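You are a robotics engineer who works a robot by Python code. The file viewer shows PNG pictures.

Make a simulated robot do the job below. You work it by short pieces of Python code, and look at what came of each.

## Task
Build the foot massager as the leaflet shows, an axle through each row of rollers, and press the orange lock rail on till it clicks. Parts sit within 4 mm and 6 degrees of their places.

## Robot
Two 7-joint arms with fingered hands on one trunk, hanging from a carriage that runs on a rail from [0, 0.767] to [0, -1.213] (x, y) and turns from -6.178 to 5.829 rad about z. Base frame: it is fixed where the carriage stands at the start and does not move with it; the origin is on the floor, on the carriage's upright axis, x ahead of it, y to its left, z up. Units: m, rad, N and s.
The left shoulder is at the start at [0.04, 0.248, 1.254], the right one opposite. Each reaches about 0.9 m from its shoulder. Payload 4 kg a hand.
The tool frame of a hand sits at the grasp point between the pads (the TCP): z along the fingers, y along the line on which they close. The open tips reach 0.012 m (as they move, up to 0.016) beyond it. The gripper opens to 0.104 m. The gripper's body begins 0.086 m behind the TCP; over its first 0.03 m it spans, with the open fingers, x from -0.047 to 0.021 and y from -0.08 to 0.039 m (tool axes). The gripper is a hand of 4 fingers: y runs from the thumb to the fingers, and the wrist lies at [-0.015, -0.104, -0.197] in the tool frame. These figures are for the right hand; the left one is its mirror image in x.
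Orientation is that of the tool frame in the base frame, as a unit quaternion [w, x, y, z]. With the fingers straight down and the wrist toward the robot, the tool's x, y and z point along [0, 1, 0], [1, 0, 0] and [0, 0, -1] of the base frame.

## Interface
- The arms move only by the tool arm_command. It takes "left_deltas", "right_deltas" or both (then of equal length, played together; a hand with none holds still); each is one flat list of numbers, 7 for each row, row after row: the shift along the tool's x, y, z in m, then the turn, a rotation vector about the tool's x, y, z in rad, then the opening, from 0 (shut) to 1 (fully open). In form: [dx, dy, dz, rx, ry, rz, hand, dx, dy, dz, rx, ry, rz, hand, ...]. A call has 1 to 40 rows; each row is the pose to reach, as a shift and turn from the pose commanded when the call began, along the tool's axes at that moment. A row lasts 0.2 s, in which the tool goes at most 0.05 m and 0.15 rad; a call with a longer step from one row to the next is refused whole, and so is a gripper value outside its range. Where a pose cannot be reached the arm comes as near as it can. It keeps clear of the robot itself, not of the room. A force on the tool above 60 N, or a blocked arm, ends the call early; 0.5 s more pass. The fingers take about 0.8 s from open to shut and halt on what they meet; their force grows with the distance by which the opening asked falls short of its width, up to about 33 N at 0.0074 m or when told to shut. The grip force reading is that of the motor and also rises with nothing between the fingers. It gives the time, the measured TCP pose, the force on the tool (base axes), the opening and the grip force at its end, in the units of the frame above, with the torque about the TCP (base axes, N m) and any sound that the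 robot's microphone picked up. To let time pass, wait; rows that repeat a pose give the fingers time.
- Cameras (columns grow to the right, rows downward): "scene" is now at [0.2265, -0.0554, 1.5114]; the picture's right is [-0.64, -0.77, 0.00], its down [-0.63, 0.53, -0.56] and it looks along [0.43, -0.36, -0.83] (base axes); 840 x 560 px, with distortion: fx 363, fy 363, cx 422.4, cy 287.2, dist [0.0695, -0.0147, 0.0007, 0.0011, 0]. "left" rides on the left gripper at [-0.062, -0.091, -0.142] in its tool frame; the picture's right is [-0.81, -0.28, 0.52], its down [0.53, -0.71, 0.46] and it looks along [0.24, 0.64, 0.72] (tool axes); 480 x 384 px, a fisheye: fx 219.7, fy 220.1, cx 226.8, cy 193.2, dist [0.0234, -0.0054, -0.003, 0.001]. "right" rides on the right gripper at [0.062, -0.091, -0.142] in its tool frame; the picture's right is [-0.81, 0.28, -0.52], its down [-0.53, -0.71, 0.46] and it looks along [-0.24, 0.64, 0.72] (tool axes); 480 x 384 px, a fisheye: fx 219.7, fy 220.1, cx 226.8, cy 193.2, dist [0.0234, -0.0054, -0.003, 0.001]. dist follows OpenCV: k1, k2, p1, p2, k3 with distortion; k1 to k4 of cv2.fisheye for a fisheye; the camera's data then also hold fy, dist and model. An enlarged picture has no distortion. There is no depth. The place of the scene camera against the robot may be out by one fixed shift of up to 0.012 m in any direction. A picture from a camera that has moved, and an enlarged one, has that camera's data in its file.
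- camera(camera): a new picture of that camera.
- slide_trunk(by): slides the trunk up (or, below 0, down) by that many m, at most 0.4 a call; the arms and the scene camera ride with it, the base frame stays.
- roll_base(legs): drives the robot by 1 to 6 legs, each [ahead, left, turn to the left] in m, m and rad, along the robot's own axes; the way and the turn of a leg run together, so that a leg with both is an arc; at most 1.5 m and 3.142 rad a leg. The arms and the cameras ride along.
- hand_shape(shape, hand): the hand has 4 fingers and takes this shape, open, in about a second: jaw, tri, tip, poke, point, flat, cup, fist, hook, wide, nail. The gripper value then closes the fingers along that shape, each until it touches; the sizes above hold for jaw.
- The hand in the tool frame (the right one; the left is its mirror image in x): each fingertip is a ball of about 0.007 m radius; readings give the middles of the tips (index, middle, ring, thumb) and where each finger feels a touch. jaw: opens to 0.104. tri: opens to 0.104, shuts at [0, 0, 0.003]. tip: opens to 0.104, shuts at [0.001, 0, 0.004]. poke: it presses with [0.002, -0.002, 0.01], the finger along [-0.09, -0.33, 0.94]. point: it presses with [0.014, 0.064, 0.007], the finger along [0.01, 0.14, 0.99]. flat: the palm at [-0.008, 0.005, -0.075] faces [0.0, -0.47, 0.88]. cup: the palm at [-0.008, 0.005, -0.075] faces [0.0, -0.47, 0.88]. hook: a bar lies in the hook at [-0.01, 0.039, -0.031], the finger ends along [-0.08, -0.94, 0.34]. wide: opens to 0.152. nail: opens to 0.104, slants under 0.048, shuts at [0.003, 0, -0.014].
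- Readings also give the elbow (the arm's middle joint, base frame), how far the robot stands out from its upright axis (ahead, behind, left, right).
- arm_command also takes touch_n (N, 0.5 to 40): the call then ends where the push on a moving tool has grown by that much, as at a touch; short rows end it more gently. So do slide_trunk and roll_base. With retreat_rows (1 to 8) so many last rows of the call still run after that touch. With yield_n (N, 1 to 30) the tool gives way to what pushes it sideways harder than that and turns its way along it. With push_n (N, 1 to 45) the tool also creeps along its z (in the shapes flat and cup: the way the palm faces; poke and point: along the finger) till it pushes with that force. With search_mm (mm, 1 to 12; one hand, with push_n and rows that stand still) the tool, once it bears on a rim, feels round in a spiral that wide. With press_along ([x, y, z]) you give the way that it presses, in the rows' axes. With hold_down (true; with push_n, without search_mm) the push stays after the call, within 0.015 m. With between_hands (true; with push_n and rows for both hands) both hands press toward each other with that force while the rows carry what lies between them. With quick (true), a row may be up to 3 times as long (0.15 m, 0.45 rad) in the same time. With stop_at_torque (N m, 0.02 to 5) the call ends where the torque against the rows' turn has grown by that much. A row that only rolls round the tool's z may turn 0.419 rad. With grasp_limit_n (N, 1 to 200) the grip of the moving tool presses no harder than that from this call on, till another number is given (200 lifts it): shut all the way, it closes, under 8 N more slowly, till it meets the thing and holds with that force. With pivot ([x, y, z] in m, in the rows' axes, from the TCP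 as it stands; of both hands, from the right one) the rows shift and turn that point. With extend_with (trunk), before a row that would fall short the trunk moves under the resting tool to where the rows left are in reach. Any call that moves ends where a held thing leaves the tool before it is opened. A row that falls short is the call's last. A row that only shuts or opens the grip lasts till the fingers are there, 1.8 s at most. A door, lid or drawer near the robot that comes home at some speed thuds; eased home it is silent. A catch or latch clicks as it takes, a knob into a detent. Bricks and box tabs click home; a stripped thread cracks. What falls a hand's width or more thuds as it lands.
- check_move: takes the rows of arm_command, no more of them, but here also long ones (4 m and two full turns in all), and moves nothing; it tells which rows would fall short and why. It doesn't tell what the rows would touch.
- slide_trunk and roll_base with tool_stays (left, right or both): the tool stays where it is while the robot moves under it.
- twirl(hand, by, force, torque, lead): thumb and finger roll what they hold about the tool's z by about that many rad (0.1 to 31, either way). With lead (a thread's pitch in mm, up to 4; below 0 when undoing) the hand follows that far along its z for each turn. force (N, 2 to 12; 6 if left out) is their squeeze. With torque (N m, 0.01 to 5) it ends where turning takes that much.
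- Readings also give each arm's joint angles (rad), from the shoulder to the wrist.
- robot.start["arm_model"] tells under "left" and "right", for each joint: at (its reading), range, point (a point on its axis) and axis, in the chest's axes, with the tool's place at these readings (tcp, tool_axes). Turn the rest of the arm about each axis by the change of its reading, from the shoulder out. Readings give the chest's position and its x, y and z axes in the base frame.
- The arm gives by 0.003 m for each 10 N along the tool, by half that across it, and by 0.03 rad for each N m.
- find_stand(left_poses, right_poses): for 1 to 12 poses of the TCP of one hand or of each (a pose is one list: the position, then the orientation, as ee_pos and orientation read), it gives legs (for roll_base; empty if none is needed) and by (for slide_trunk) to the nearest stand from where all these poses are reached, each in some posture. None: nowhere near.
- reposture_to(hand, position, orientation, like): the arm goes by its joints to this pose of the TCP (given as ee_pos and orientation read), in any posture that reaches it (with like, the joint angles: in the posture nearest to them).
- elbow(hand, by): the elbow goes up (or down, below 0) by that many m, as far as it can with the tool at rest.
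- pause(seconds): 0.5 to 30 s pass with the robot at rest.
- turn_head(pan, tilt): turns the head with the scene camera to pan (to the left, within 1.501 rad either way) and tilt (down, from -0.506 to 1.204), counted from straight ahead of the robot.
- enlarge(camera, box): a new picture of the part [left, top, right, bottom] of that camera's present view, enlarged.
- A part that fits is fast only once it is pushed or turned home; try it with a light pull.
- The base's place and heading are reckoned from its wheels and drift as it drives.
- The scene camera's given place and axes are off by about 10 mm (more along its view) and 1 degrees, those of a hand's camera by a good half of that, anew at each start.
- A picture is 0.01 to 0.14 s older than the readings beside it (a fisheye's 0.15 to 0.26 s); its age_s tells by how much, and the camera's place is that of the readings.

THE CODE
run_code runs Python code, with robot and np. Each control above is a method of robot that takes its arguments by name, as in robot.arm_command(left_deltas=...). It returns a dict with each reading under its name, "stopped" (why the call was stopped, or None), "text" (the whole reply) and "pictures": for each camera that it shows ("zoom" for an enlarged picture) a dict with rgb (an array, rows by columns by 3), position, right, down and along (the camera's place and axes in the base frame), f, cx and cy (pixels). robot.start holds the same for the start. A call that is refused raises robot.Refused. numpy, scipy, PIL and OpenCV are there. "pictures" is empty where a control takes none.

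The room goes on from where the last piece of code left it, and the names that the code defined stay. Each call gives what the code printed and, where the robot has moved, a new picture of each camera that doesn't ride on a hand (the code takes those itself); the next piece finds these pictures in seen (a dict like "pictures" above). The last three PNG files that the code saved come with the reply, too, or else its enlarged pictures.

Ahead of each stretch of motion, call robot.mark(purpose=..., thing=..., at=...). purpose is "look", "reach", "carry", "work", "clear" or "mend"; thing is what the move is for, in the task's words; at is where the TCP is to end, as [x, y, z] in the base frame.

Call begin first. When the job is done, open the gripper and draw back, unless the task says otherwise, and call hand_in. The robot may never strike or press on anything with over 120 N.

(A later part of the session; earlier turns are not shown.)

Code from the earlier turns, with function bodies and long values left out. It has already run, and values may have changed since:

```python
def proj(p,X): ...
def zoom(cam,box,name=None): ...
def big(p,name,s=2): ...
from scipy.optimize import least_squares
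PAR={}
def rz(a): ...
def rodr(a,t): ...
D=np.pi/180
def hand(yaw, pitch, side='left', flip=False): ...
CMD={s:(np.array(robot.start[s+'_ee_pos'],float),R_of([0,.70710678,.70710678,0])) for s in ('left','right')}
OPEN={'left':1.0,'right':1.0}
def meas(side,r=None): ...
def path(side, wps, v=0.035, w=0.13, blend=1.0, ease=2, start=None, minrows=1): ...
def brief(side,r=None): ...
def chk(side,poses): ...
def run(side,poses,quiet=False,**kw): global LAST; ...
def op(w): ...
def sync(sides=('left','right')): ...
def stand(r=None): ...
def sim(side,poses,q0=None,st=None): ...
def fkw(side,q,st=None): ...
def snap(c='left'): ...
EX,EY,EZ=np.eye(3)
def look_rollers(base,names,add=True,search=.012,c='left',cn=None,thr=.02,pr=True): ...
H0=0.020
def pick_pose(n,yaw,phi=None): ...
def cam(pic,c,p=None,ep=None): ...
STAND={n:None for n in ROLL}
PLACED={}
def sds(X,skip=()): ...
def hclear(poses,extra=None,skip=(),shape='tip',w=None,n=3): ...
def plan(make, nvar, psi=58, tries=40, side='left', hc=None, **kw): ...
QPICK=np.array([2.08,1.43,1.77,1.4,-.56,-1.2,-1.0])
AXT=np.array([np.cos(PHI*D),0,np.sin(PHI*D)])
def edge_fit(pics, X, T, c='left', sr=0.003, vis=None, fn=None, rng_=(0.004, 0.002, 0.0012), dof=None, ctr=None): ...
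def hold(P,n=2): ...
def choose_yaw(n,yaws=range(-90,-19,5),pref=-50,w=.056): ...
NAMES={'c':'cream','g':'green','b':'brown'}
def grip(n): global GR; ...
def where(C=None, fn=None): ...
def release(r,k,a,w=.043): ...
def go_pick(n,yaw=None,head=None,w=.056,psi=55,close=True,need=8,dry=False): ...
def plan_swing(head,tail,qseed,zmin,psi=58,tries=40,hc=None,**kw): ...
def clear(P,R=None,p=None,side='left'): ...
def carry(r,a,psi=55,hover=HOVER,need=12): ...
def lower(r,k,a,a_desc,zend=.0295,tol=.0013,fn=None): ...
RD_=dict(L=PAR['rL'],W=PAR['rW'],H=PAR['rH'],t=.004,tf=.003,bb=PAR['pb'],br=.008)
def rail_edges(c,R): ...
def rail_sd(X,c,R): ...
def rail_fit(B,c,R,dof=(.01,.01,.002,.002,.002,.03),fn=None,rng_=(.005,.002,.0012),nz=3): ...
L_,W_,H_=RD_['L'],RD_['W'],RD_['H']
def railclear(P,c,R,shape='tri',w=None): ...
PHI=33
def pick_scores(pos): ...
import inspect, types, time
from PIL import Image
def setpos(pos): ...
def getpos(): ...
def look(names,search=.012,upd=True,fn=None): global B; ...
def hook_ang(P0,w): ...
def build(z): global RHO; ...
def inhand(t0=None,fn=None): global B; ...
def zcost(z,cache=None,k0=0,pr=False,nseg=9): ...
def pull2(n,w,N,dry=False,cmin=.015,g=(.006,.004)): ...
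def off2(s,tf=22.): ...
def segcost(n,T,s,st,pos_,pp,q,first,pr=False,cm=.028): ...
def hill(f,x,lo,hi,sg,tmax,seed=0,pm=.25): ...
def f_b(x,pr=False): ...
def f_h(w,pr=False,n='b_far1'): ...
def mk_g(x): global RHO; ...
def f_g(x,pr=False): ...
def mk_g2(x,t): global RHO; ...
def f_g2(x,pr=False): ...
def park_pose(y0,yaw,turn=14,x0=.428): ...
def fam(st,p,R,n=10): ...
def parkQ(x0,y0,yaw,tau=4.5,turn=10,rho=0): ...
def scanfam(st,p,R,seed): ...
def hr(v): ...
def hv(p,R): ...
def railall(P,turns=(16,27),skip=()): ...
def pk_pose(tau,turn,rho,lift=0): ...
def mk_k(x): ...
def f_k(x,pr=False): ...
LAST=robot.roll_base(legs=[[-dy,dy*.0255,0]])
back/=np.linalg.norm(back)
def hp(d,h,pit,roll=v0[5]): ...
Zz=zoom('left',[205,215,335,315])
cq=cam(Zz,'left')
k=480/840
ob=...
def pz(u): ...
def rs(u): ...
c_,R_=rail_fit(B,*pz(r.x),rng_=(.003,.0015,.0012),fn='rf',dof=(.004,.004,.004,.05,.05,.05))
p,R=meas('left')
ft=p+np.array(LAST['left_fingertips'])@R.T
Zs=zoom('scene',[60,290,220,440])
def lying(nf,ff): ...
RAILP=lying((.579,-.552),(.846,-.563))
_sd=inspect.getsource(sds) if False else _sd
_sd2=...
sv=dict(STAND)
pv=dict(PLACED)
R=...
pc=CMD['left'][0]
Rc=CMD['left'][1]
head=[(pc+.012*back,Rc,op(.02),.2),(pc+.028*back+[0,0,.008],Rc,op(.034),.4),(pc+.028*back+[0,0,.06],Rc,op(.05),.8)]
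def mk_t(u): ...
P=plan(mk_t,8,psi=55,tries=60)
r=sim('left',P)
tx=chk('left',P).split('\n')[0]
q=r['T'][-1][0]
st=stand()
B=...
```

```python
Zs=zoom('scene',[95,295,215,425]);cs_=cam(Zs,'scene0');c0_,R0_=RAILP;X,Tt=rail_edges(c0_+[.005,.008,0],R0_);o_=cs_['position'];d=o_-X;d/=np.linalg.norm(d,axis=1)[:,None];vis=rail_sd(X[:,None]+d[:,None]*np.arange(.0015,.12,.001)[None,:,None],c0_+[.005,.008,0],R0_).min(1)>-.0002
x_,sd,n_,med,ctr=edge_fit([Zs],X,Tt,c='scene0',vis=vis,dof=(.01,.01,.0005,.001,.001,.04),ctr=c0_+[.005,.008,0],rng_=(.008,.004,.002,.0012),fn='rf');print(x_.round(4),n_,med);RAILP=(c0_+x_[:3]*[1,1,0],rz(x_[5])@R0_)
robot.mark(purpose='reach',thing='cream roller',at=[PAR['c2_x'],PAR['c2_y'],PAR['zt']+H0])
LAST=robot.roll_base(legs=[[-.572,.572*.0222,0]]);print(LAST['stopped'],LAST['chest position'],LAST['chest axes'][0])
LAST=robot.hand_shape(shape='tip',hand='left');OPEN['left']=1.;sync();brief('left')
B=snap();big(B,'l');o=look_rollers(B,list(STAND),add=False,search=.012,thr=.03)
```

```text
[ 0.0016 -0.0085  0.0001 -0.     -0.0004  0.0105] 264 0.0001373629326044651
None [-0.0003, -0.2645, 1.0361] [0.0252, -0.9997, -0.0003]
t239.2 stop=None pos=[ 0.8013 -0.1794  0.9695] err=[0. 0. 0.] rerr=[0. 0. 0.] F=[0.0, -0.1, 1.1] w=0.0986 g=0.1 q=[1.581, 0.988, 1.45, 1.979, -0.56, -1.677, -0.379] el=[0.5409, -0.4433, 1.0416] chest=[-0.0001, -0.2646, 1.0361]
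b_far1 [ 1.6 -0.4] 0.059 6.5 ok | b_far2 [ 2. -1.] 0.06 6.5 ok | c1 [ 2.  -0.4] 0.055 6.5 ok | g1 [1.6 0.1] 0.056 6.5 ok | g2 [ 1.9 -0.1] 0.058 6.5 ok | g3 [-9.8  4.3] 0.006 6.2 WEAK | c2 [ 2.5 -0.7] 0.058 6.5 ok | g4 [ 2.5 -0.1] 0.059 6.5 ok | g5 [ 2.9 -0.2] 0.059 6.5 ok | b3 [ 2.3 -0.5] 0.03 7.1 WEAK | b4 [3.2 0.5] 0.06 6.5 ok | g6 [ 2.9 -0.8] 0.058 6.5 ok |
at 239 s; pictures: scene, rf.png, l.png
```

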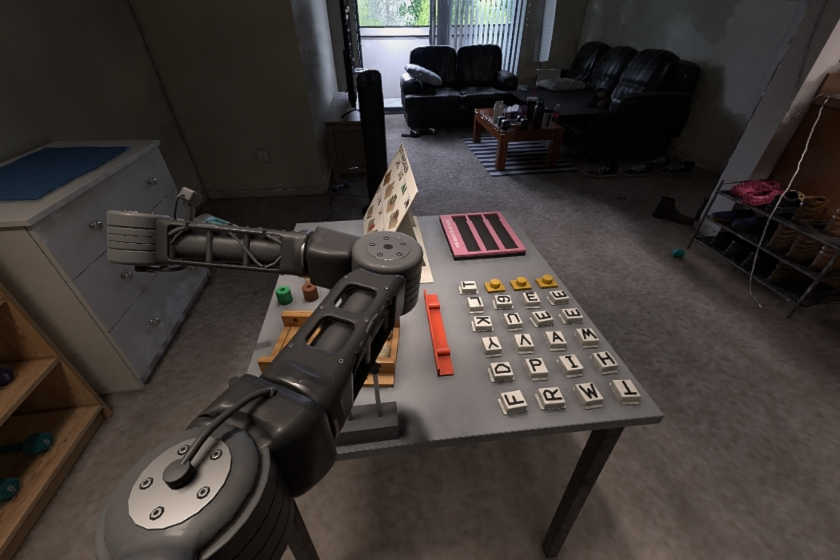

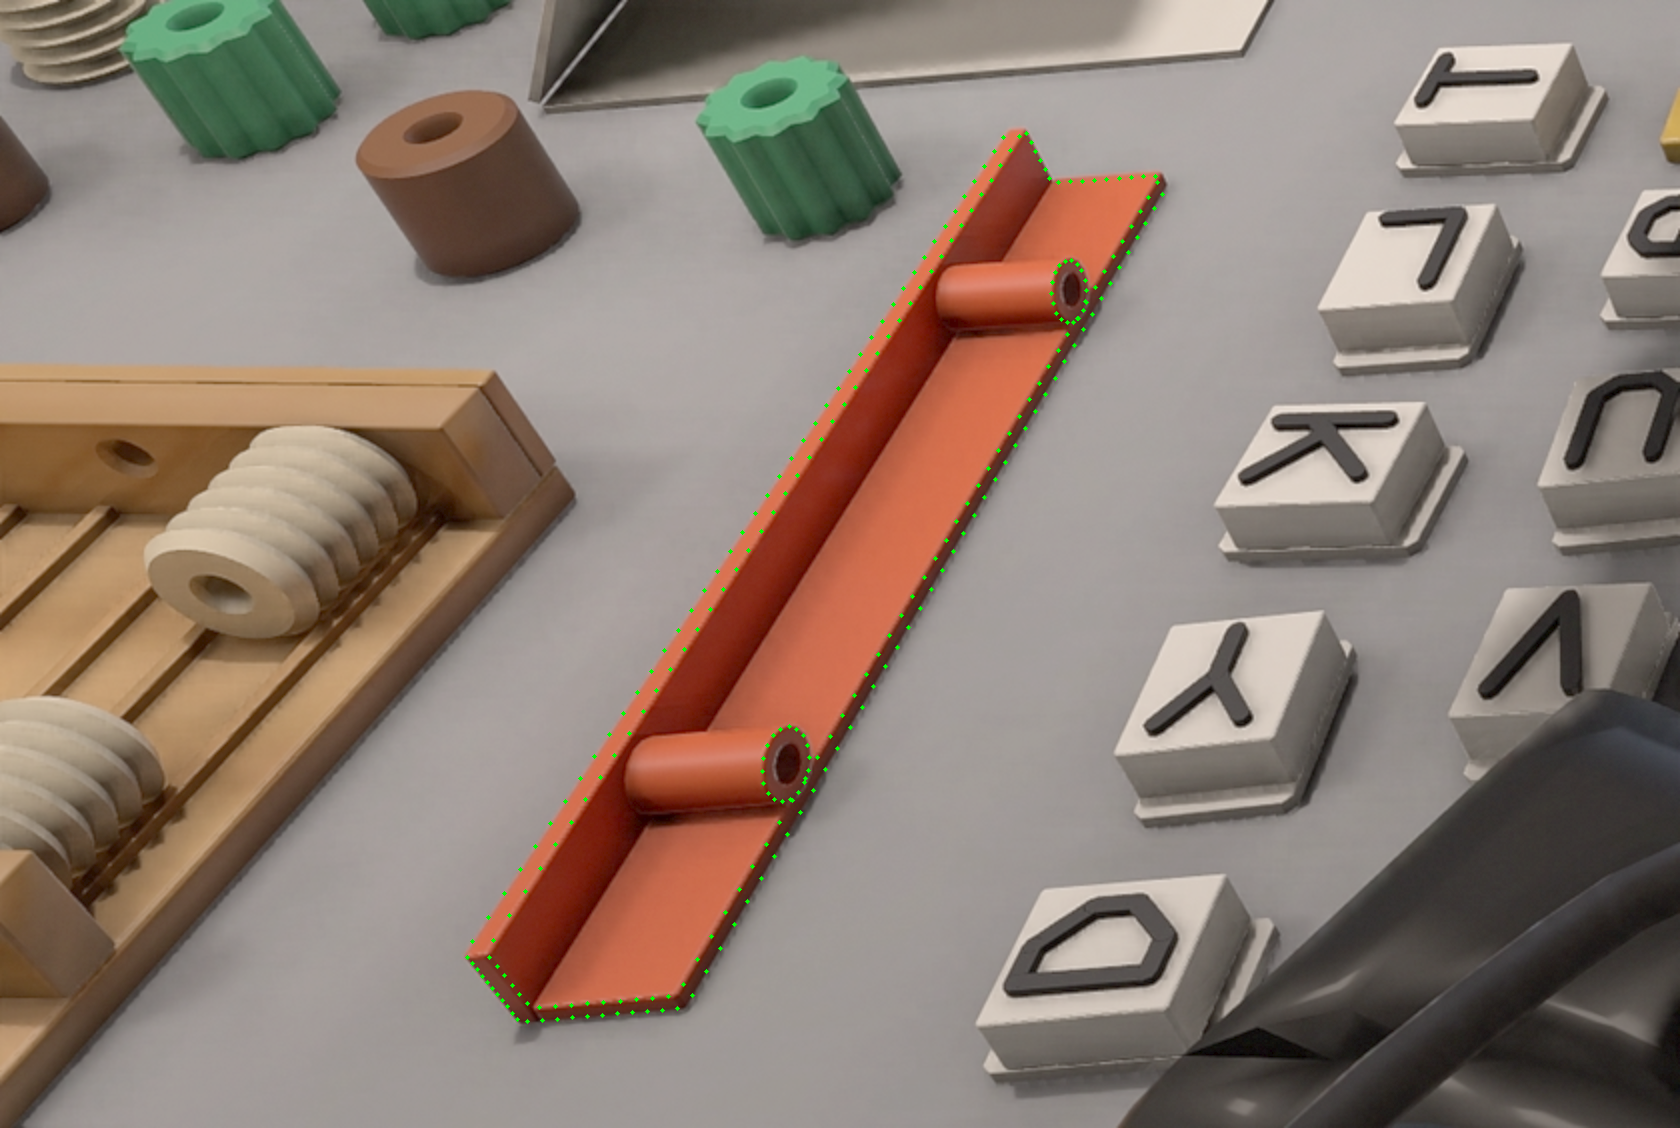

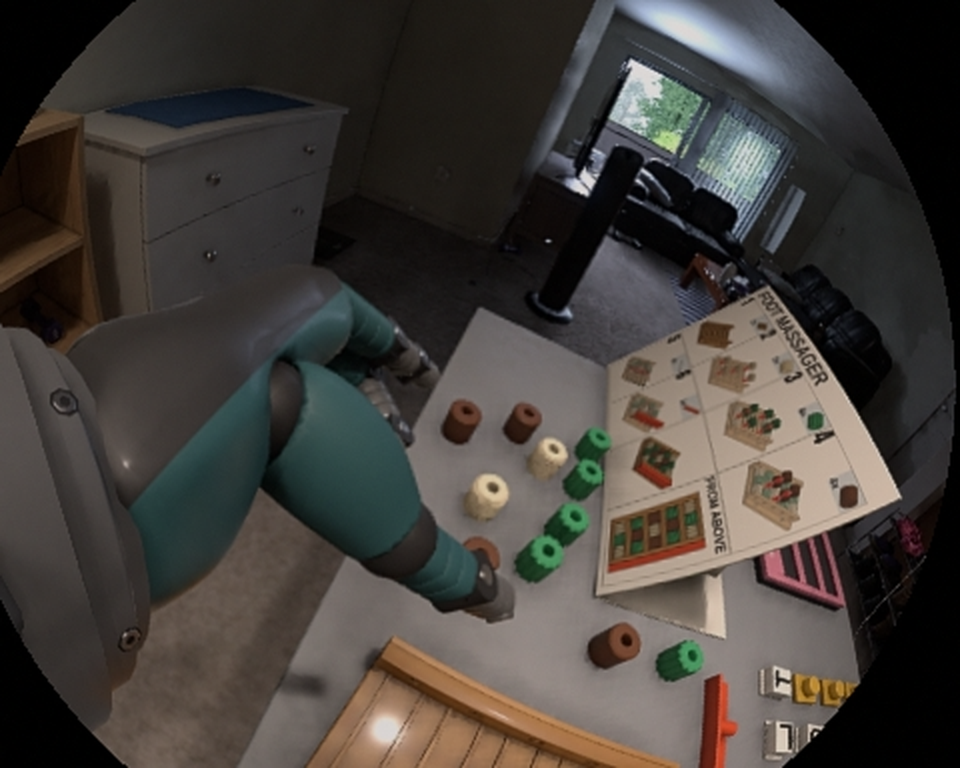

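```python
setpos({n:v+[.0015,0] for n,v in getpos().items()});PAR['fx']+=.001;PAR['fy']-=.001;PAR['hx']+=.001;PAR['hy']-=.001
def set_phi(phi):
    global PHI,AXT
    PHI=phi;AXT=np.array([np.cos(phi*D),0,np.sin(phi*D)])
set_phi(33);print(RAILP[0].round(4))
y=choose_yaw('c2',yaws=range(-100,-19,5),w=.052);go_pick('c2',y,head=[],w=.052,dry=True)
```

```text
[ 0.7141 -0.566   0.7627]
yaw (-85, (10, 'b3', 0, 5), 0.655)
plan 0.84 [-0.1  -0.28  0.57  0.23 -0.06 -0.37 -0.13] 14 rows psi 51 {'e': np.float64(0.0001), 'm': 0.33, 'c': 0.04, 'q': array([ 1.9 ,  1.63,  1.96,  0.72, -0.92, -1.25, -0.74]), 'el': array([ 0.57, -0.25,  1.01]), 'dq': 0.16}
[(11, 'table', 11, 4), (12, 'b3', 11, 5), (16, 'g3', 10, 6)] [(28, 'g3', 4, 4)] every row is in reach
at 239 s; pictures: scene
```

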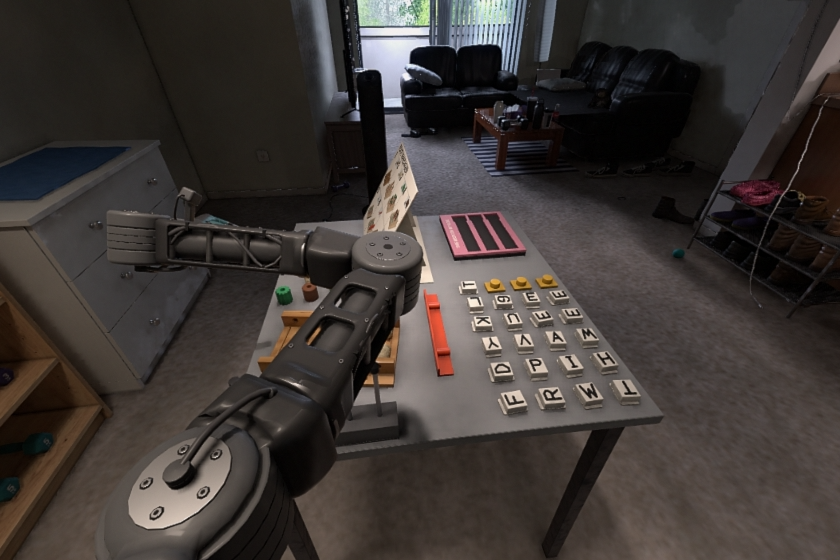

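```python
ok=go_pick('c2',y,head=[],w=.052)
if ok: ok=carry(1,.037)
if ok: loc,C,x=where(fn='w')
```

```text
plan 0.89 [-0.11 -0.09  0.59 -0.5  -0.47 -0.17  0.44] 14 rows psi 52 {'e': np.float64(0.0001), 'm': 0.24, 'c': 0.04, 'q': array([ 1.91,  1.63,  1.94,  0.72, -0.92, -1.25, -0.74]), 'el': array([ 0.57, -0.25,  1.01]), 'dq': 0.16}
[(11, 'table', 11, 4), (12, 'b3', 11, 5), (16, 'g3', 10, 6)] [(26, 'g3', 4, 4)] every row is in reach
t244.4 stop=None pos=[ 0.9584 -0.236   0.7729] err=[-0.1 -1.4 -0.5] rerr=[-0.2  0.   0.2] F=[0.0, 0.3, -0.7] w=0.0319 g=14.9 q=[1.927, 1.62, 1.929, 0.735, -0.913, -1.253, -0.749] el=[0.5699, -0.2525, 1.0133] chest=[-0.0001, -0.2646, 1.0361]
    ['left_touch: [[0.0, 0.016, 0.0031], -, -, [-0.0012, -0.0188, 0.0024]]', "left joints allow a turn about the tool's z of: [0.349, -1.222]"]
centre in tool [0.5 0.  3.1] bore r 6.77 0.057
plan 1.6 [ 0.65  0.   -0.88  0.04  0.44  0.24 -0.47] 27 rows psi 49 {'e': np.float64(0.0001), 'm': 0.65, 'c': 0.043, 'q': array([ 2.15,  0.84,  1.74,  1.31,  0.12,  1.3 , -2.03]), 'el': array([ 0.52, -0.46,  1.14]), 'dq': 0.14}
[(16, 'farwall', 24, 25), (24, 'b_far2', 3, 27), (42, 'b3', 0, 4)] [(24, 'b_far2', 1, 27)] every row is in reach at seat [(3, 'farwall', 0, 5), (9, 'base', 0, 4), (21, 'table', 0, 4)]
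t250.4 stop=None pos=[ 0.7404 -0.2238  0.8277] err=[-1.7 -0.1  0.8] rerr=[-0.1 -0.1 -0.1] F=[0.0, -0.4, 0.0] w=0.0291 g=15.2 q=[2.157, 0.841, 1.744, 1.318, 0.106, 1.293, -2.025] el=[0.5175, -0.4543, 1.1377] chest=[-0.0001, -0.2646, 1.0361]
    ['left_touch: [[-0.0005, 0.0166, 0.0031], -, -, [-0.0013, -0.0179, 0.003]]', "left joints allow a turn about the tool's z of: [1.047, -0.873]"]
held: shift [-0.8  1.1  0.4] bore r 6.68 fits differ 0.4 tilt 0.0 score 0.053
frame seen at [1.3 0.1 0.2] mm, turn [ 0.06 -0.02  0.02] sd [0.3 0.3 0.3] 348 pts, med 0.09
roller at a,b,z [ 34.6 106.   73.6]
at 250 s; pictures: scene, w.png
```

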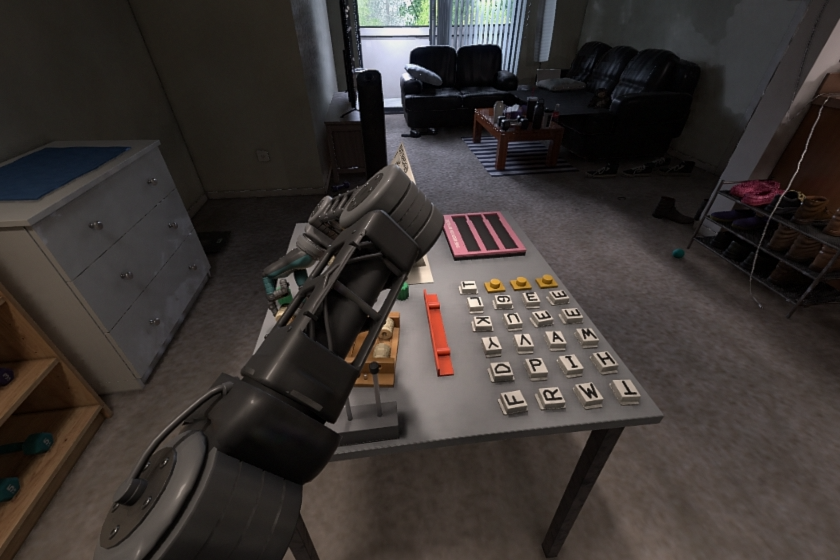

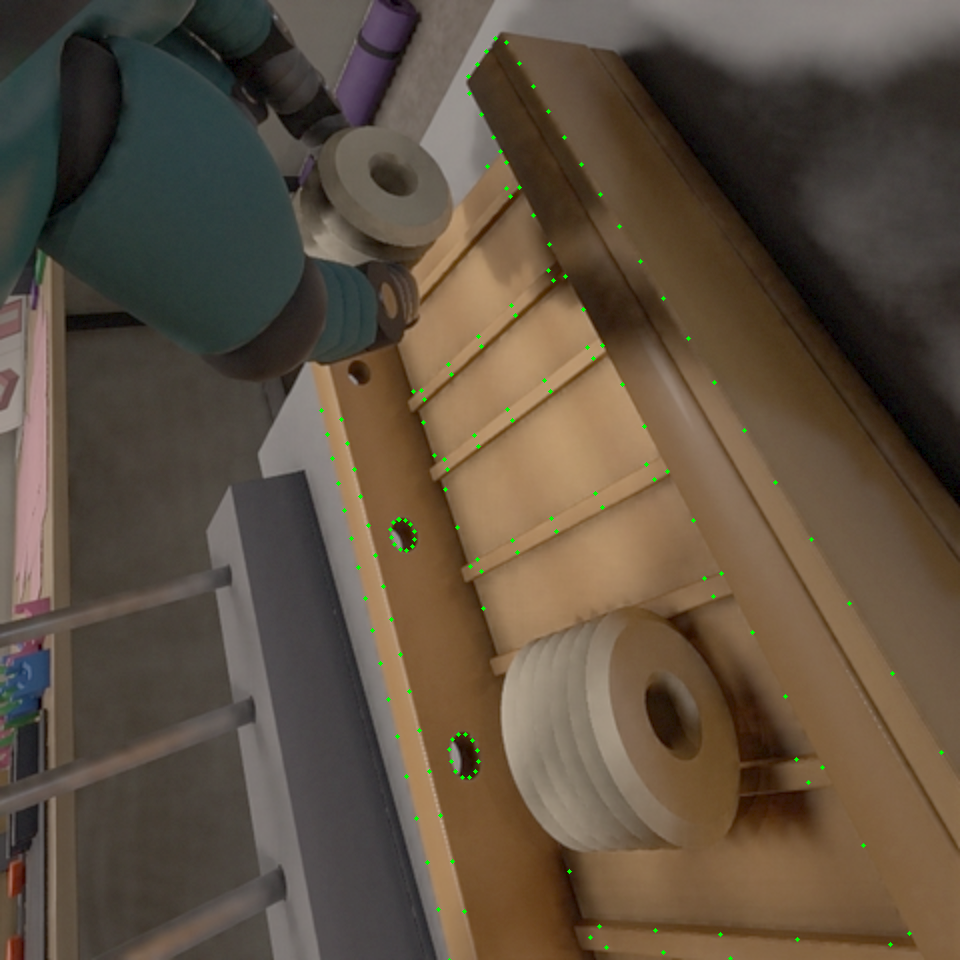

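```python
import inspect
from PIL import Image
r=robot.camera(camera='left');Image.fromarray(r['pictures']['left']['rgb']).resize((960,768)).save('l.png')
r=robot.camera(camera='scene');Image.fromarray(r['pictures']['scene']['rgb']).save('s.png')
```

```text
at 250 s; pictures: l.png, s.png
```

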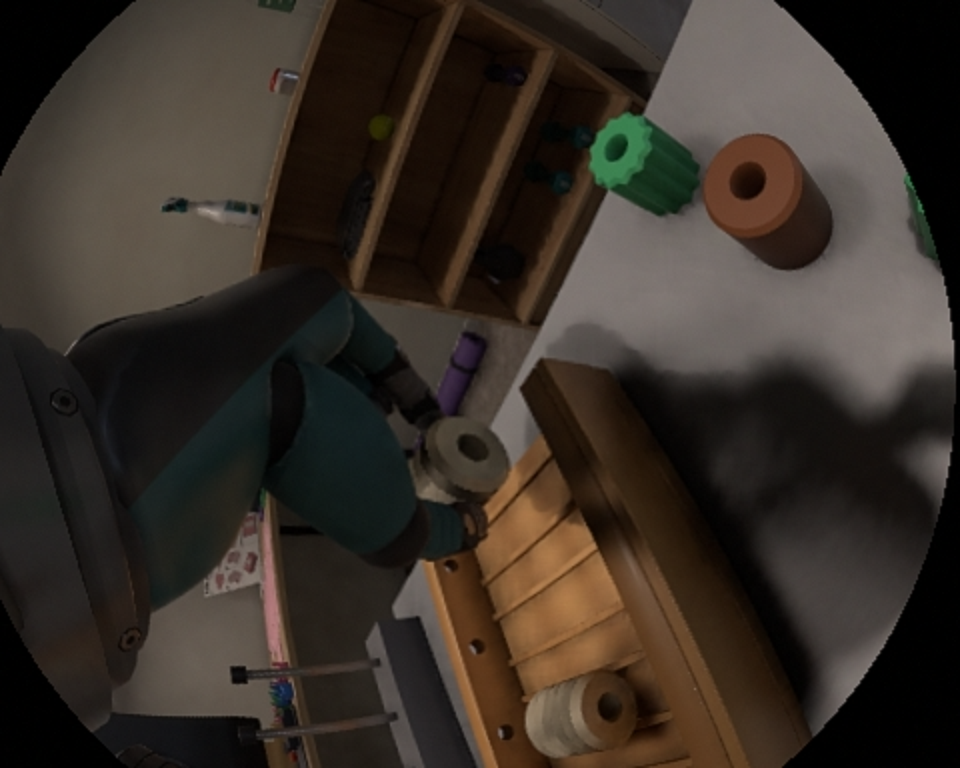

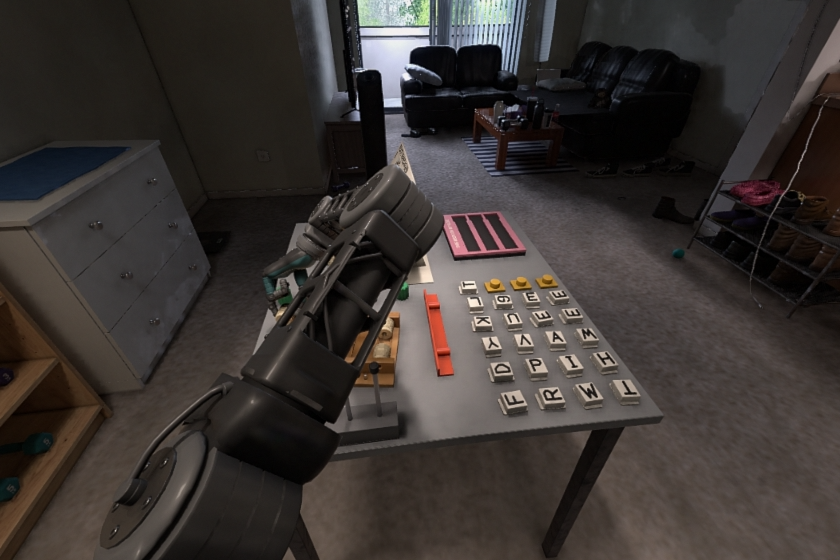

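```python
loc=lower(1,3,a=.041,a_desc=.038,zend=.0305)
print(loc)
big(snap(),'l')
```

```text
held: shift [0.1 0.2 0.2] bore r 6.65 fits differ 0.4 tilt 0.0 score 0.052
frame seen at [1.3 0.1 0.2] mm, turn [ 0.06 -0.02  0.02] sd [0.3 0.3 0.3] 348 pts, med 0.09
roller at a,b,z [ 34.4 106.2  73.5]
t252.3 stop=None pos=[ 0.7476 -0.2268  0.7851] err=[-0.7 -0.1  1.2] rerr=[ 0.  -0.1 -0.1] F=[-2.2, 0.7, 2.0] w=0.029 g=15.0 q=[2.089, 0.909, 1.854, 1.258, 0.099, 1.269, -1.96] el=[0.5248, -0.4483, 1.117] chest=[-0.0001, -0.2646, 1.0361]
    ['left_touch: [[-0.0003, 0.0168, 0.003], -, -, [0.0004, -0.0183, 0.0022]]', "left joints allow a turn about the tool's z of: [1.047, -0.698]"]
frame seen at [ 1.5 -0.7 -0. ] mm, turn [ 0.1  -0.09  0.09] sd [0.5 0.3 0.3] 174 pts, med 0.11
roller at a,b,z [ 41.7 105.2  31.1]
[0.04167208 0.10519803 0.0311428 ]
at 252 s; pictures: scene, l.png
```

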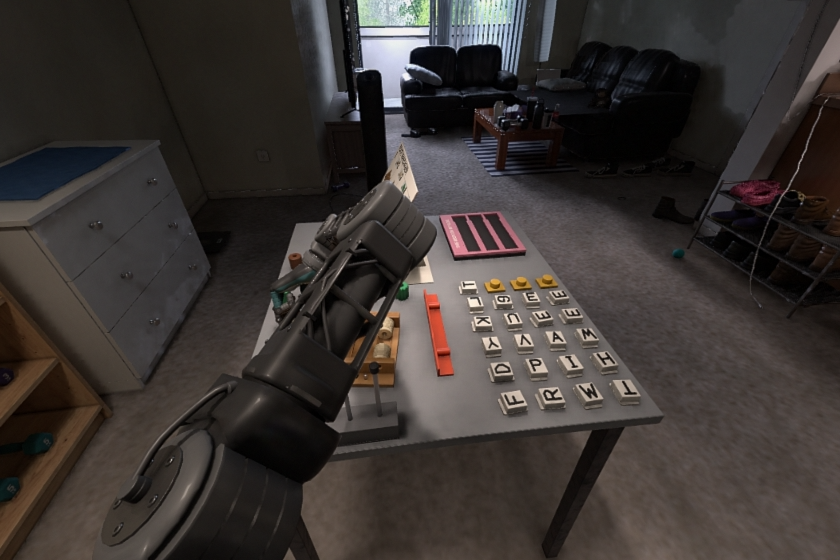

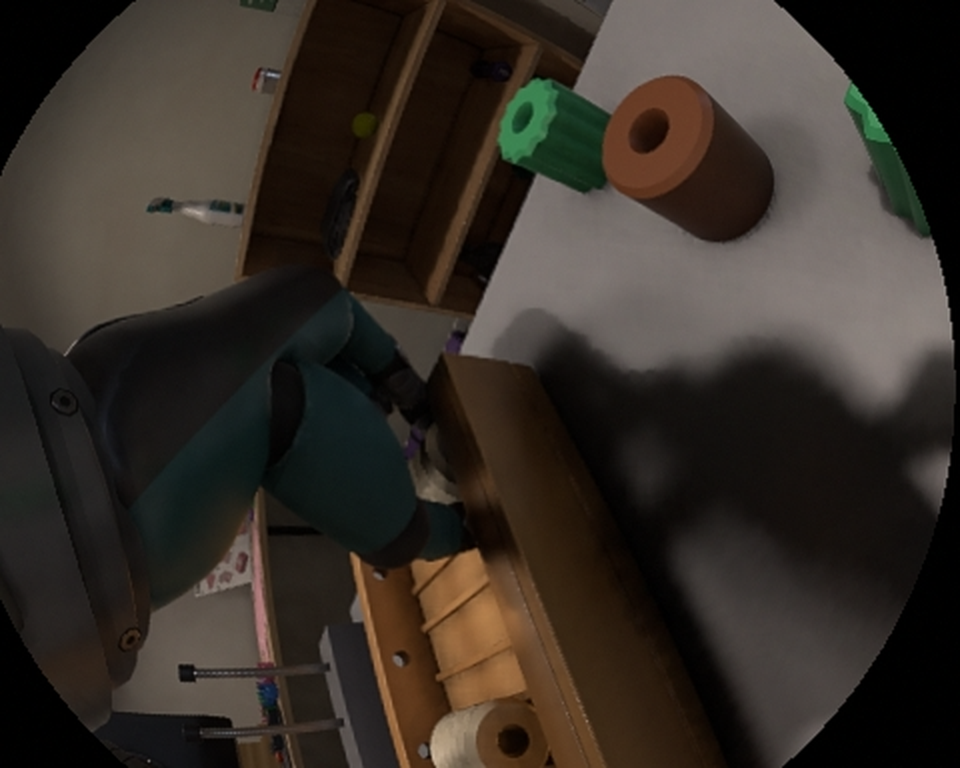

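```python
release(1,3,.0413)
brief('left')
pos=getpos();print({k:np.round(v,4) for k,v in pos.items()})
print(pick_scores(pos))
for w in (.042,.044,.048):
    print(w,end=' ');choose_yaw('c1',yaws=range(-90,-9,5),w=w)
    for y in range(-70,-14,5):
        pk,R=pick_pose('c1',y);pk=pk+.002*R[:,1]
        ps=[(pk-d*R[:,2]+[0,0,d*.25],R,op(w)) for d in (0,.015,.03,.05)]
        print('  ',y,hclear(ps,skip=('c1','table'),w=w,n=2))
```

```text
t253.6 stop=None pos=[ 0.7477 -0.2268  0.7848] err=[-0.3 -0.   0.5] rerr=[-0.  -0.1 -0. ] F=[-1.3, 0.6, -0.5] w=0.0437 g=0.0 q=[2.089, 0.909, 1.854, 1.258, 0.099, 1.269, -1.96] el=[0.5248, -0.4483, 1.117] chest=[-0.0001, -0.2645, 1.0361]
    ['left_touch: [-, -, -, [-0.0079, -0.0388, -0.017]]', "left joints allow a turn about the tool's z of: [1.047, -0.698]"]
{'b_far1': array([ 1.0826, -0.2539]), 'b_far2': array([ 1.0399, -0.186 ]), 'c1': array([ 1.0442, -0.2922]), 'g1': array([ 1.1001, -0.3508]), 'g2': array([ 1.0374, -0.341 ]), 'g3': array([ 0.8777, -0.1805]), 'g4': array([ 0.9662, -0.3276]), 'g5': array([ 0.9141, -0.3045]), 'b3': array([ 0.8828, -0.2445]), 'b4': array([ 0.8527, -0.3971]), 'g6': array([ 0.8566, -0.4783])}
[('c1', -0.0037565389064204468, -35.0, 33), ('g3', 0.030211781428987595, -60.0, 33), ('g6', 0.019312916673089993, 25.0, 33), ('g5', 0.006637035579421471, -85.0, 45), ('g4', 0.011441940885095106, -90.0, 33), ('g2', 0.01726888748975311, -40.0, 33), ('g1', 0.007187436940056484, -35.0, 33), ('b3', 0.05483738967626621, -100.0, 33), ('b_far2', 0.045584312217484844, -45.0, 33), ('b_far1', 0.03935044148529054, -30.0, 33), ('b4', 0.017595756536379528, -50.0, 45)]
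0.042 yaw (-35, (0, 'g2', 0, 4), 0.616)
   -70 [(-13, 'b_far2', 0, 22), (-6, 'b_far1', 0, 1)]
   -65 [(-11, 'b_far2', 0, 22), (-7, 'b_far1', 0, 1)]
   -60 [(-6, 'b_far1', 0, 1), (-6, 'b_far2', 0, 22)]
   -55 [(-6, 'b_far1', 0, 1), (0, 'b_far2', 0, 22)]
   -50 [(-4, 'b_far1', 0, 1), (7, 'b_far2', 0, 22)]
   -45 [(-2, 'b_far1', 0, 1), (5, 'g2', 0, 4)]
   -40 [(0, 'b_far1', 0, 1), (3, 'g2', 0, 4)]
   -35 [(2, 'g2', 0, 4), (3, 'b_far1', 0, 1)]
   -30 [(0, 'g2', 0, 4), (3, 'g5', 0, 10)]
   -25 [(-1, 'g2', 0, 4), (0, 'g5', 0, 10)]
   -20 [(-2, 'g2', 0, 4), (0, 'g5', 0, 10)]
   -15 [(-2, 'g2', 0, 4), (0, 'g5', 0, 10)]
0.044 yaw (-35, (-1, 'g2', 0, 4), 0.616)
   -70 [(-13, 'b_far2', 0, 22), (-7, 'b_far1', 0, 1)]
   -65 [(-11, 'b_far2', 0, 22), (-7, 'b_far1', 0, 1)]
   -60 [(-7, 'b_far1', 0, 1), (-6, 'b_far2', 0, 22)]
   -55 [(-7, 'b_far1', 0, 1), (0, 'b_far2', 0, 22)]
   -50 [(-5, 'b_far1', 0, 1), (7, 'b_far2', 0, 22)]
   -45 [(-3, 'b_far1', 0, 1), (5, 'g2', 0, 4)]
   -40 [(-1, 'b_far1', 0, 1), (3, 'g2', 0, 4)]
   -35 [(1, 'g2', 0, 4), (2, 'b_far1', 0, 1)]
   -30 [(-1, 'g2', 0, 4), (3, 'g5', 0, 10)]
   -25 [(-2, 'g2', 0, 4), (0, 'g5', 0, 10)]
   -20 [(-3, 'g2', 0, 4), (0, 'g5', 0, 10)]
   -15 [(-3, 'g2', 0, 4), (0, 'g5', 0, 10)]
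0.048 yaw (-35, (-2, 'g2', 0, 4), 0.616)
   -70 [(-13, 'b_far2', 0, 22), (-8, 'b_far1', 0, 1)]
   -65 [(-11, 'b_far2', 0, 22), (-9, 'b_far1', 0, 1)]
   -60 [(-9, 'b_far1', 0, 1), (-6, 'b_far2', 0, 22)]
   -55 [(-9, 'b_far1', 0, 1), (0, 'b_far2', 0, 22)]
   -50 [(-7, 'b_far1', 0, 1), (6, 'g2', 0, 4)]
   -45 [(-5, 'b_far1', 0, 1), (4, 'g2', 0, 4)]
   -40 [(-2, 'b_far1', 0, 1), (2, 'g2', 0, 4)]
   -35 [(0, 'g2', 0, 4), (1, 'b_far1', 0, 1)]
   -30 [(-2, 'g2', 0, 4), (3, 'b_far1', 0, 0)]
   -25 [(-3, 'g2', 0, 4), (0, 'g5', 0, 10)]
   -20 [(-5, 'g2', 0, 4), (0, 'g5', 0, 10)]
   -15 [(-5, 'g2', 0, 4), (0, 'g5', 0, 10)]
at 254 s; pictures: scene
```

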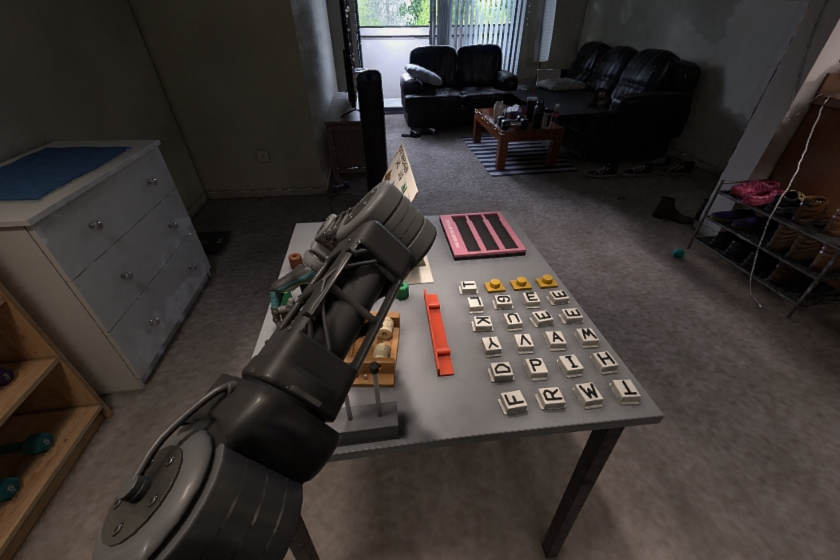

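```python
def go_pre(n,yaw,head=None,w=.044,psi=55,back=.03,up=.012,need=8,dry=False):
    pk,Rp=pick_pose(n,yaw);pk=pk+.002*Rp[:,1]+[0,0,.001];pc,Rc=CMD['left']
    if head is None: head=[(pc+[0,0,.025],Rc,None,.5),(pc+[0,0,.05],Rc)]
    tail=[(pk-(back+.025)*Rp[:,2]+[0,0,up+.015],Rp,op(w)),(pk-back*Rp[:,2]+[0,0,up],Rp,op(w),.6)]
    P=plan_swing(head,tail,QPICK,PAR['zt']+.085,psi=psi,hc=(20,4,3,{}))
    c=hclear(P[2:]);c2=hclear(P[4:-3],n=1);t=chk('left',P).split('\n')[0];print(c,c2,t,len(P))
    if dry or 'every' not in t or c[0][0]<2 or c2[0][0]<need: return False
    robot.mark(purpose='reach',thing=NAMES[n[0]]+' roller',at=pk.tolist())
    return run('left',hold(P,1))
pc,Rc=CMD['left'];ea=rz(PAR['fyaw'])[:,0]
head=[(pc-.001*ea+[0,0,.006],Rc,None,.3),(pc-.002*ea+[0,0,.025],Rc,None,.5),(pc-.002*ea+[0,0,.05],Rc)]
ok=go_pre('c1',-35,head=head,w=.043)
if ok:
    o=look(['c1','g2','b_far1','g1'],upd=False,fn='z');print({k:(np.round(v[:2],4),np.round((v[:2]-getpos()[k])*1000,1)) for k,v in o.items()});big(B,'l')
```

```text
plan 2.42 [ 1.    0.62 -1.   -0.22 -1.    0.46  0.42] 24 rows psi 39 {'e': np.float64(0.0001), 'm': 0.69, 'c': 0.054, 'q': array([ 2.23,  1.13,  1.85,  1.22, -0.24, -0.4 , -1.03]), 'el': array([ 0.56, -0.38,  1.1 ]), 'dq': 0.17}
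[(11, 'c1', 21, 4), (20, 'r13', 0, 4), (21, 'b_far1', 21, 0)] [(20, 'r13', 0, 4)] every row is in reach 24
t258.8 stop=None pos=[ 1.0213 -0.274   0.7992] err=[-1.4  0.7 -2.6] rerr=[-0.  -0.2 -0.2] F=[-0.3, -0.3, 0.4] w=0.0429 g=0.0 q=[2.206, 1.131, 1.859, 1.225, -0.243, -0.408, -1.018] el=[0.5575, -0.381, 1.0944] chest=[-0.0001, -0.2646, 1.0356]
    ["left joints allow a turn about the tool's z of: [1.745, -0.349]"]
c1 [-1.4 -2.9] 0.058 6.5 ok | g2 [-1.3 -1.7] 0.059 6.5 ok | b_far1 [-2.5 -3.8] 0.058 6.5 ok | g1 [-2.5 -1.4] 0.059 6.5 ok | 
{'c1': (array([ 1.0427, -0.2951]), array([-1.4, -2.9])), 'g2': (array([ 1.0361, -0.3428]), array([-1.3, -1.7])), 'b_far1': (array([ 1.0801, -0.2578]), array([-2.5, -3.8])), 'g1': (array([ 1.0976, -0.3523]), array([-2.5, -1.4]))}
at 259 s; pictures: scene, z.png, l.png
```

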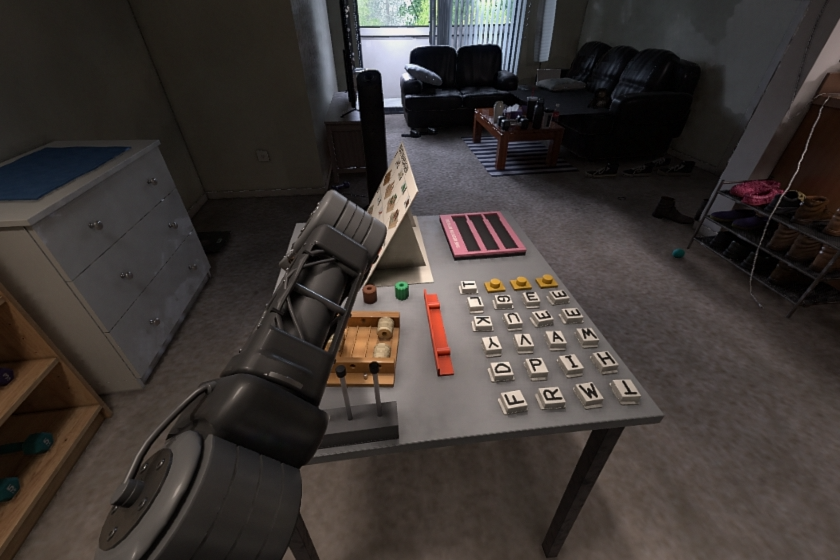

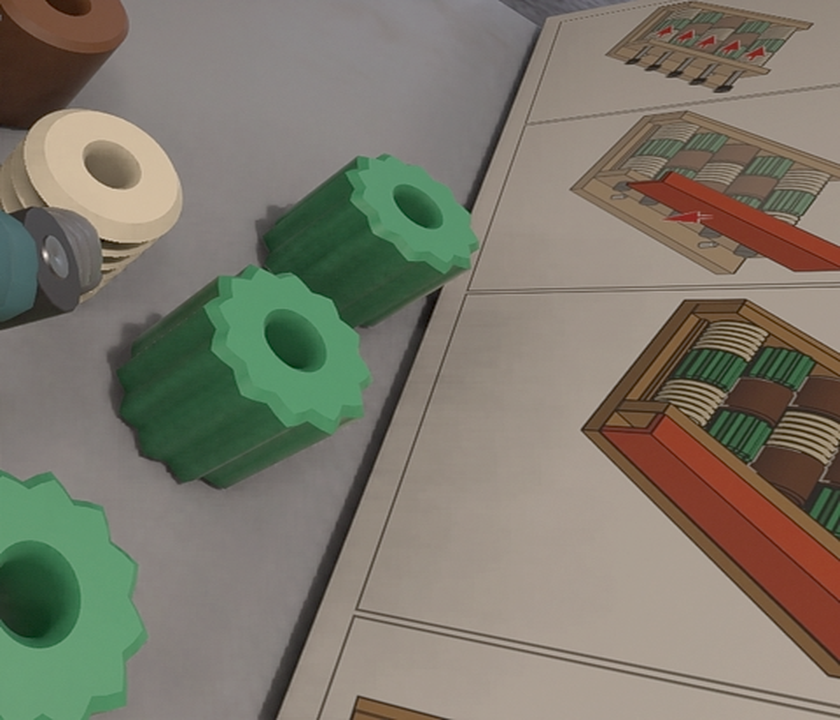

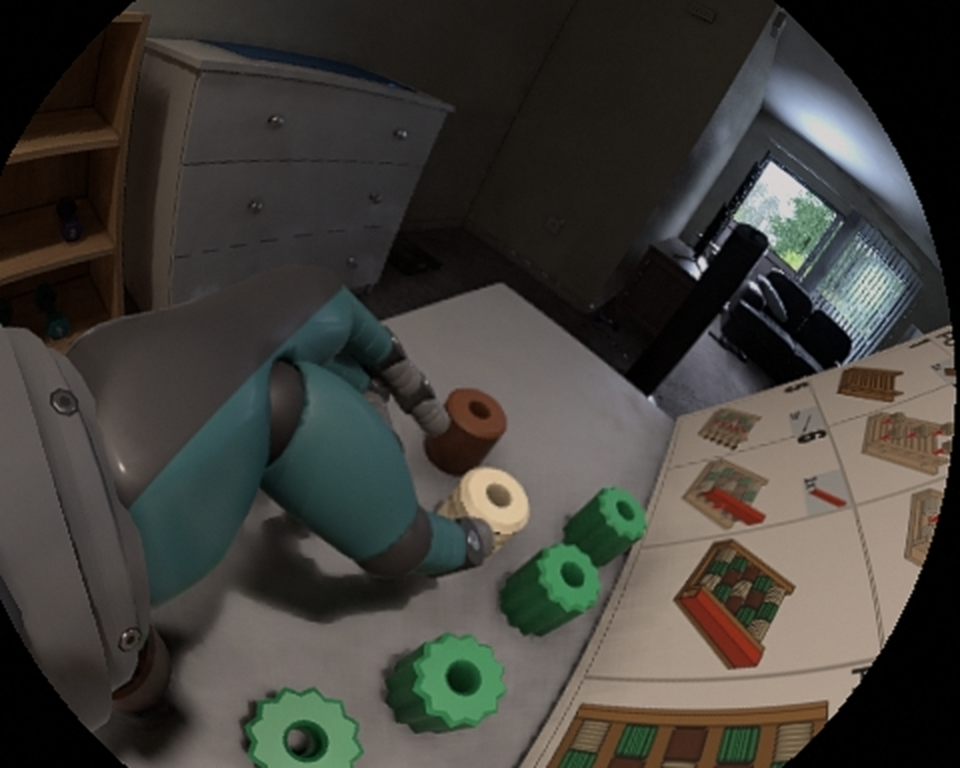

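```python
setpos({k:v[:2] for k,v in o.items()})
def go_in(n,yaw,w,dy=.002,dry=False,need=-1,close=True):
    pk,Rp=pick_pose(n,yaw);pk=pk+dy*Rp[:,1]
    p,R=meas('left');pc,Rc=CMD['left'];e=p-pc
    P=path('left',[(pk-.015*Rp[:,2]+[0,0,.004]-e*.7,Rp,op(w),.5),(pk-e*.7,Rp,op(w),.35)])
    Pm=[(a+e*.7,b,c) for a,b,c in P]
    c=hclear(Pm,skip=(n,),n=3);c1=hclear(Pm,n=1);print(dy,c,c1)
    if dry or c[0][0]<need: return False
    if not run('left',hold(P,1)): return False
    return grip(n) if close else True
for y in (-40,-37,-35,-32):
  for dy in (0,.002,.004): print(y,end=' ');go_in('c1',y,.043,dy=dy,dry=True)
```

```text
-40 0 [(0, 'b_far1', 4, 1), (1, 'g2', 4, 4), (8, 'b3', 4, 11)] [(-1, 'c1', 4, 0)]
-40 0.002 [(-1, 'b_far1', 4, 1), (2, 'g2', 4, 4), (8, 'b3', 4, 11)] [(-1, 'b_far1', 4, 1)]
-40 0.004 [(-3, 'b_far1', 4, 1), (3, 'g2', 4, 4), (8, 'b3', 4, 11)] [(-3, 'b_far1', 4, 1)]
-37 0 [(0, 'g2', 4, 4), (2, 'b_far1', 4, 1), (7, 'g4', 4, 6)] [(-1, 'c1', 4, 0)]
-37 0.002 [(0, 'b_far1', 4, 1), (1, 'g2', 4, 4), (8, 'b3', 4, 11)] [(-1, 'c1', 4, 4)]
-37 0.004 [(-1, 'b_far1', 4, 1), (2, 'g2', 4, 4), (8, 'b3', 4, 11)] [(-3, 'c1', 4, 4)]
-35 0 [(-1, 'g2', 4, 4), (3, 'b_far1', 4, 1), (5, 'g5', 4, 10)] [(-1, 'c1', 4, 0)]
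-35 0.002 [(0, 'g2', 4, 4), (1, 'b_far1', 4, 1), (6, 'g5', 4, 10)] [(-1, 'c1', 4, 4)]
-35 0.004 [(0, 'b_far1', 4, 1), (2, 'g2', 4, 4), (7, 'g5', 4, 10)] [(-3, 'c1', 4, 4)]
-32 0 [(-2, 'g2', 4, 4), (3, 'g5', 4, 10), (4, 'b_far1', 4, 1)] [(-2, 'g2', 4, 4)]
-32 0.002 [(-1, 'g2', 4, 4), (3, 'b_far1', 4, 1), (3, 'g5', 4, 10)] [(-1, 'c1', 4, 4)]
-32 0.004 [(1, 'b_far1', 4, 0), (1, 'g2', 4, 4), (4, 'g5', 4, 10)] [(-3, 'c1', 4, 4)]
at 259 s; pictures: none, as the robot has not moved
```

```python
ok=go_in('c1',-35,.042,dy=.002,need=-1)
if ok:
    o=look(['g2','b_far1','g1','g4'],upd=True);big(B,'l')
```

```text
0.002 [(1, 'g2', 4, 4), (2, 'b_far1', 4, 1), (6, 'g5', 4, 10)] [(-2, 'c1', 4, 4)]
t260.1 stop=None pos=[ 1.0406 -0.292   0.7742] err=[-2.2  0.5 -0. ] rerr=[-0.1 -0.1 -0.1] F=[-0.5, -0.2, 0.3] w=0.0429 g=0.0 q=[2.066, 1.21, 2.039, 1.063, -0.136, -0.33, -1.133] el=[0.5607, -0.377, 1.0651] chest=[0.0001, -0.2635, 1.0365]
    ["left joints allow a turn about the tool's z of: [1.396, -1.222]"]
t261.4 stop=None pos=[ 1.0406 -0.2921  0.7744] err=[-2.2  0.4  0.2] rerr=[ 0.  -0.1 -0.2] F=[0.8, -0.5, -0.6] w=0.0278 g=14.7 q=[2.066, 1.208, 2.039, 1.065, -0.138, -0.33, -1.133] el=[0.5607, -0.377, 1.0651] chest=[0.0001, -0.2635, 1.0365]
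    ['left_touch: [[-0.0013, 0.0161, 0.0037], -, -, [0.0001, -0.0193, 0.0029]]', "left joints allow a turn about the tool's z of: [1.396, -1.222]"]
centre in tool [ 1.6 -0.6  4.2] bore r 6.68 0.055
g2 [0.1 1. ] 0.058 6.5 ok | b_far1 [1.1 2.9] 0.055 6.5 ok | g1 [1. 1.] 0.058 6.5 ok | g4 [-0.8 -0.5] 0.058 6.5 ok |
at 261 s; pictures: scene, l.png
```

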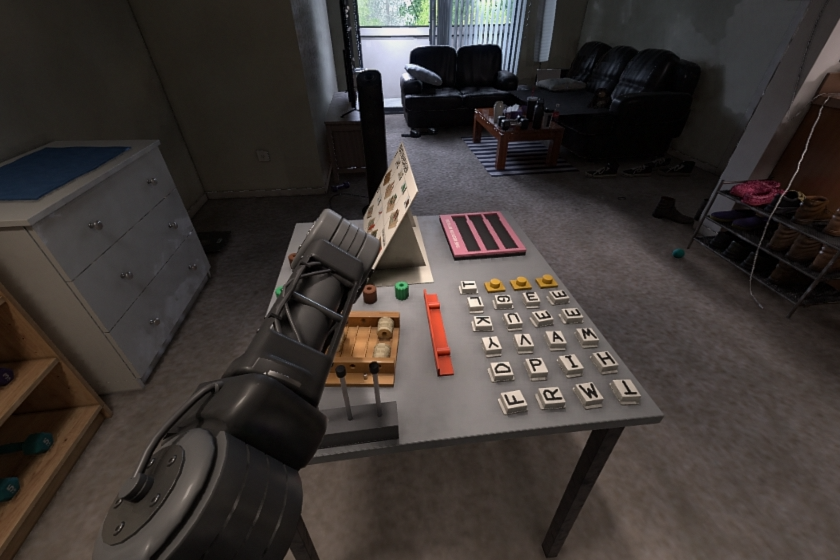

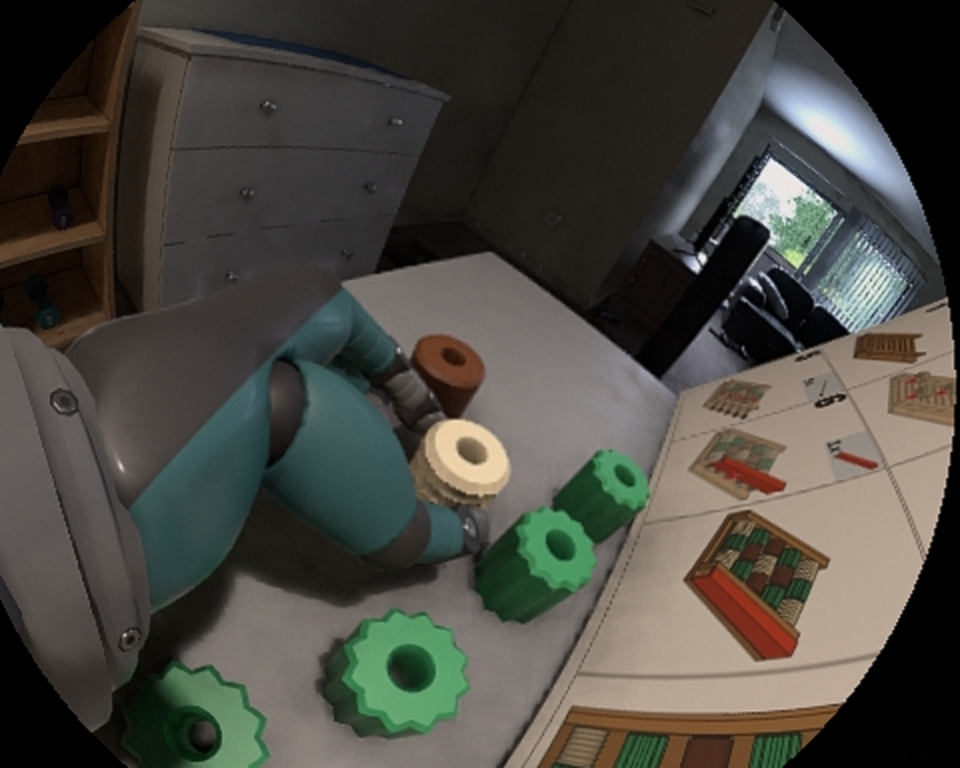

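```python
ok=carry(1,-.037)
if ok:
    where();big(snap(),'l')
```

```text
plan 2.42 [-0.09  0.97 -1.    0.34  0.25  0.01  0.39] 20 rows psi 32 {'e': np.float64(0.0001), 'm': 0.48, 'c': 0.087, 'q': array([ 2.48,  0.71,  1.72,  1.66, -0.19,  1.13, -1.82]), 'el': array([ 0.49, -0.44,  1.21]), 'dq': 0.12}
[(16, 'nearwall', 17, 27), (26, 'g2', 0, 27), (28, 'b_far1', 0, 27)] [(36, 'r13', 11, 27)] every row is in reach at seat [(9, 'base', 0, 4), (16, 'nearwall', 0, 4), (21, 'table', 0, 4)]
t266.0 stop=None pos=[ 0.6713 -0.2135  0.8276] err=[ 0.9 -0.7  0.3] rerr=[ 0.2 -0.   0.1] F=[1.3, -0.8, -0.2] w=0.0278 g=15.6 q=[2.449, 0.707, 1.724, 1.656, -0.159, 1.129, -1.836] el=[0.4857, -0.4417, 1.2089] chest=[-0.0008, -0.264, 1.0369]
    ['left_touch: [[0.0005, 0.0158, 0.0048], -, -, [-0.0004, -0.019, 0.0027]]', "left joints allow a turn about the tool's z of: [1.047, -1.222]"]
held: shift [ 0.6  0.2 -1.4] bore r 6.69 fits differ 1.1 tilt 0.4 score 0.051
frame seen at [0.8 1.  0.7] mm, turn [ 0.05 -0.06  0.02] sd [0.2 0.2 0.2] 369 pts, med 0.09
roller at a,b,z [-36.3 103.6  75. ]
at 266 s; pictures: scene, l.png
```

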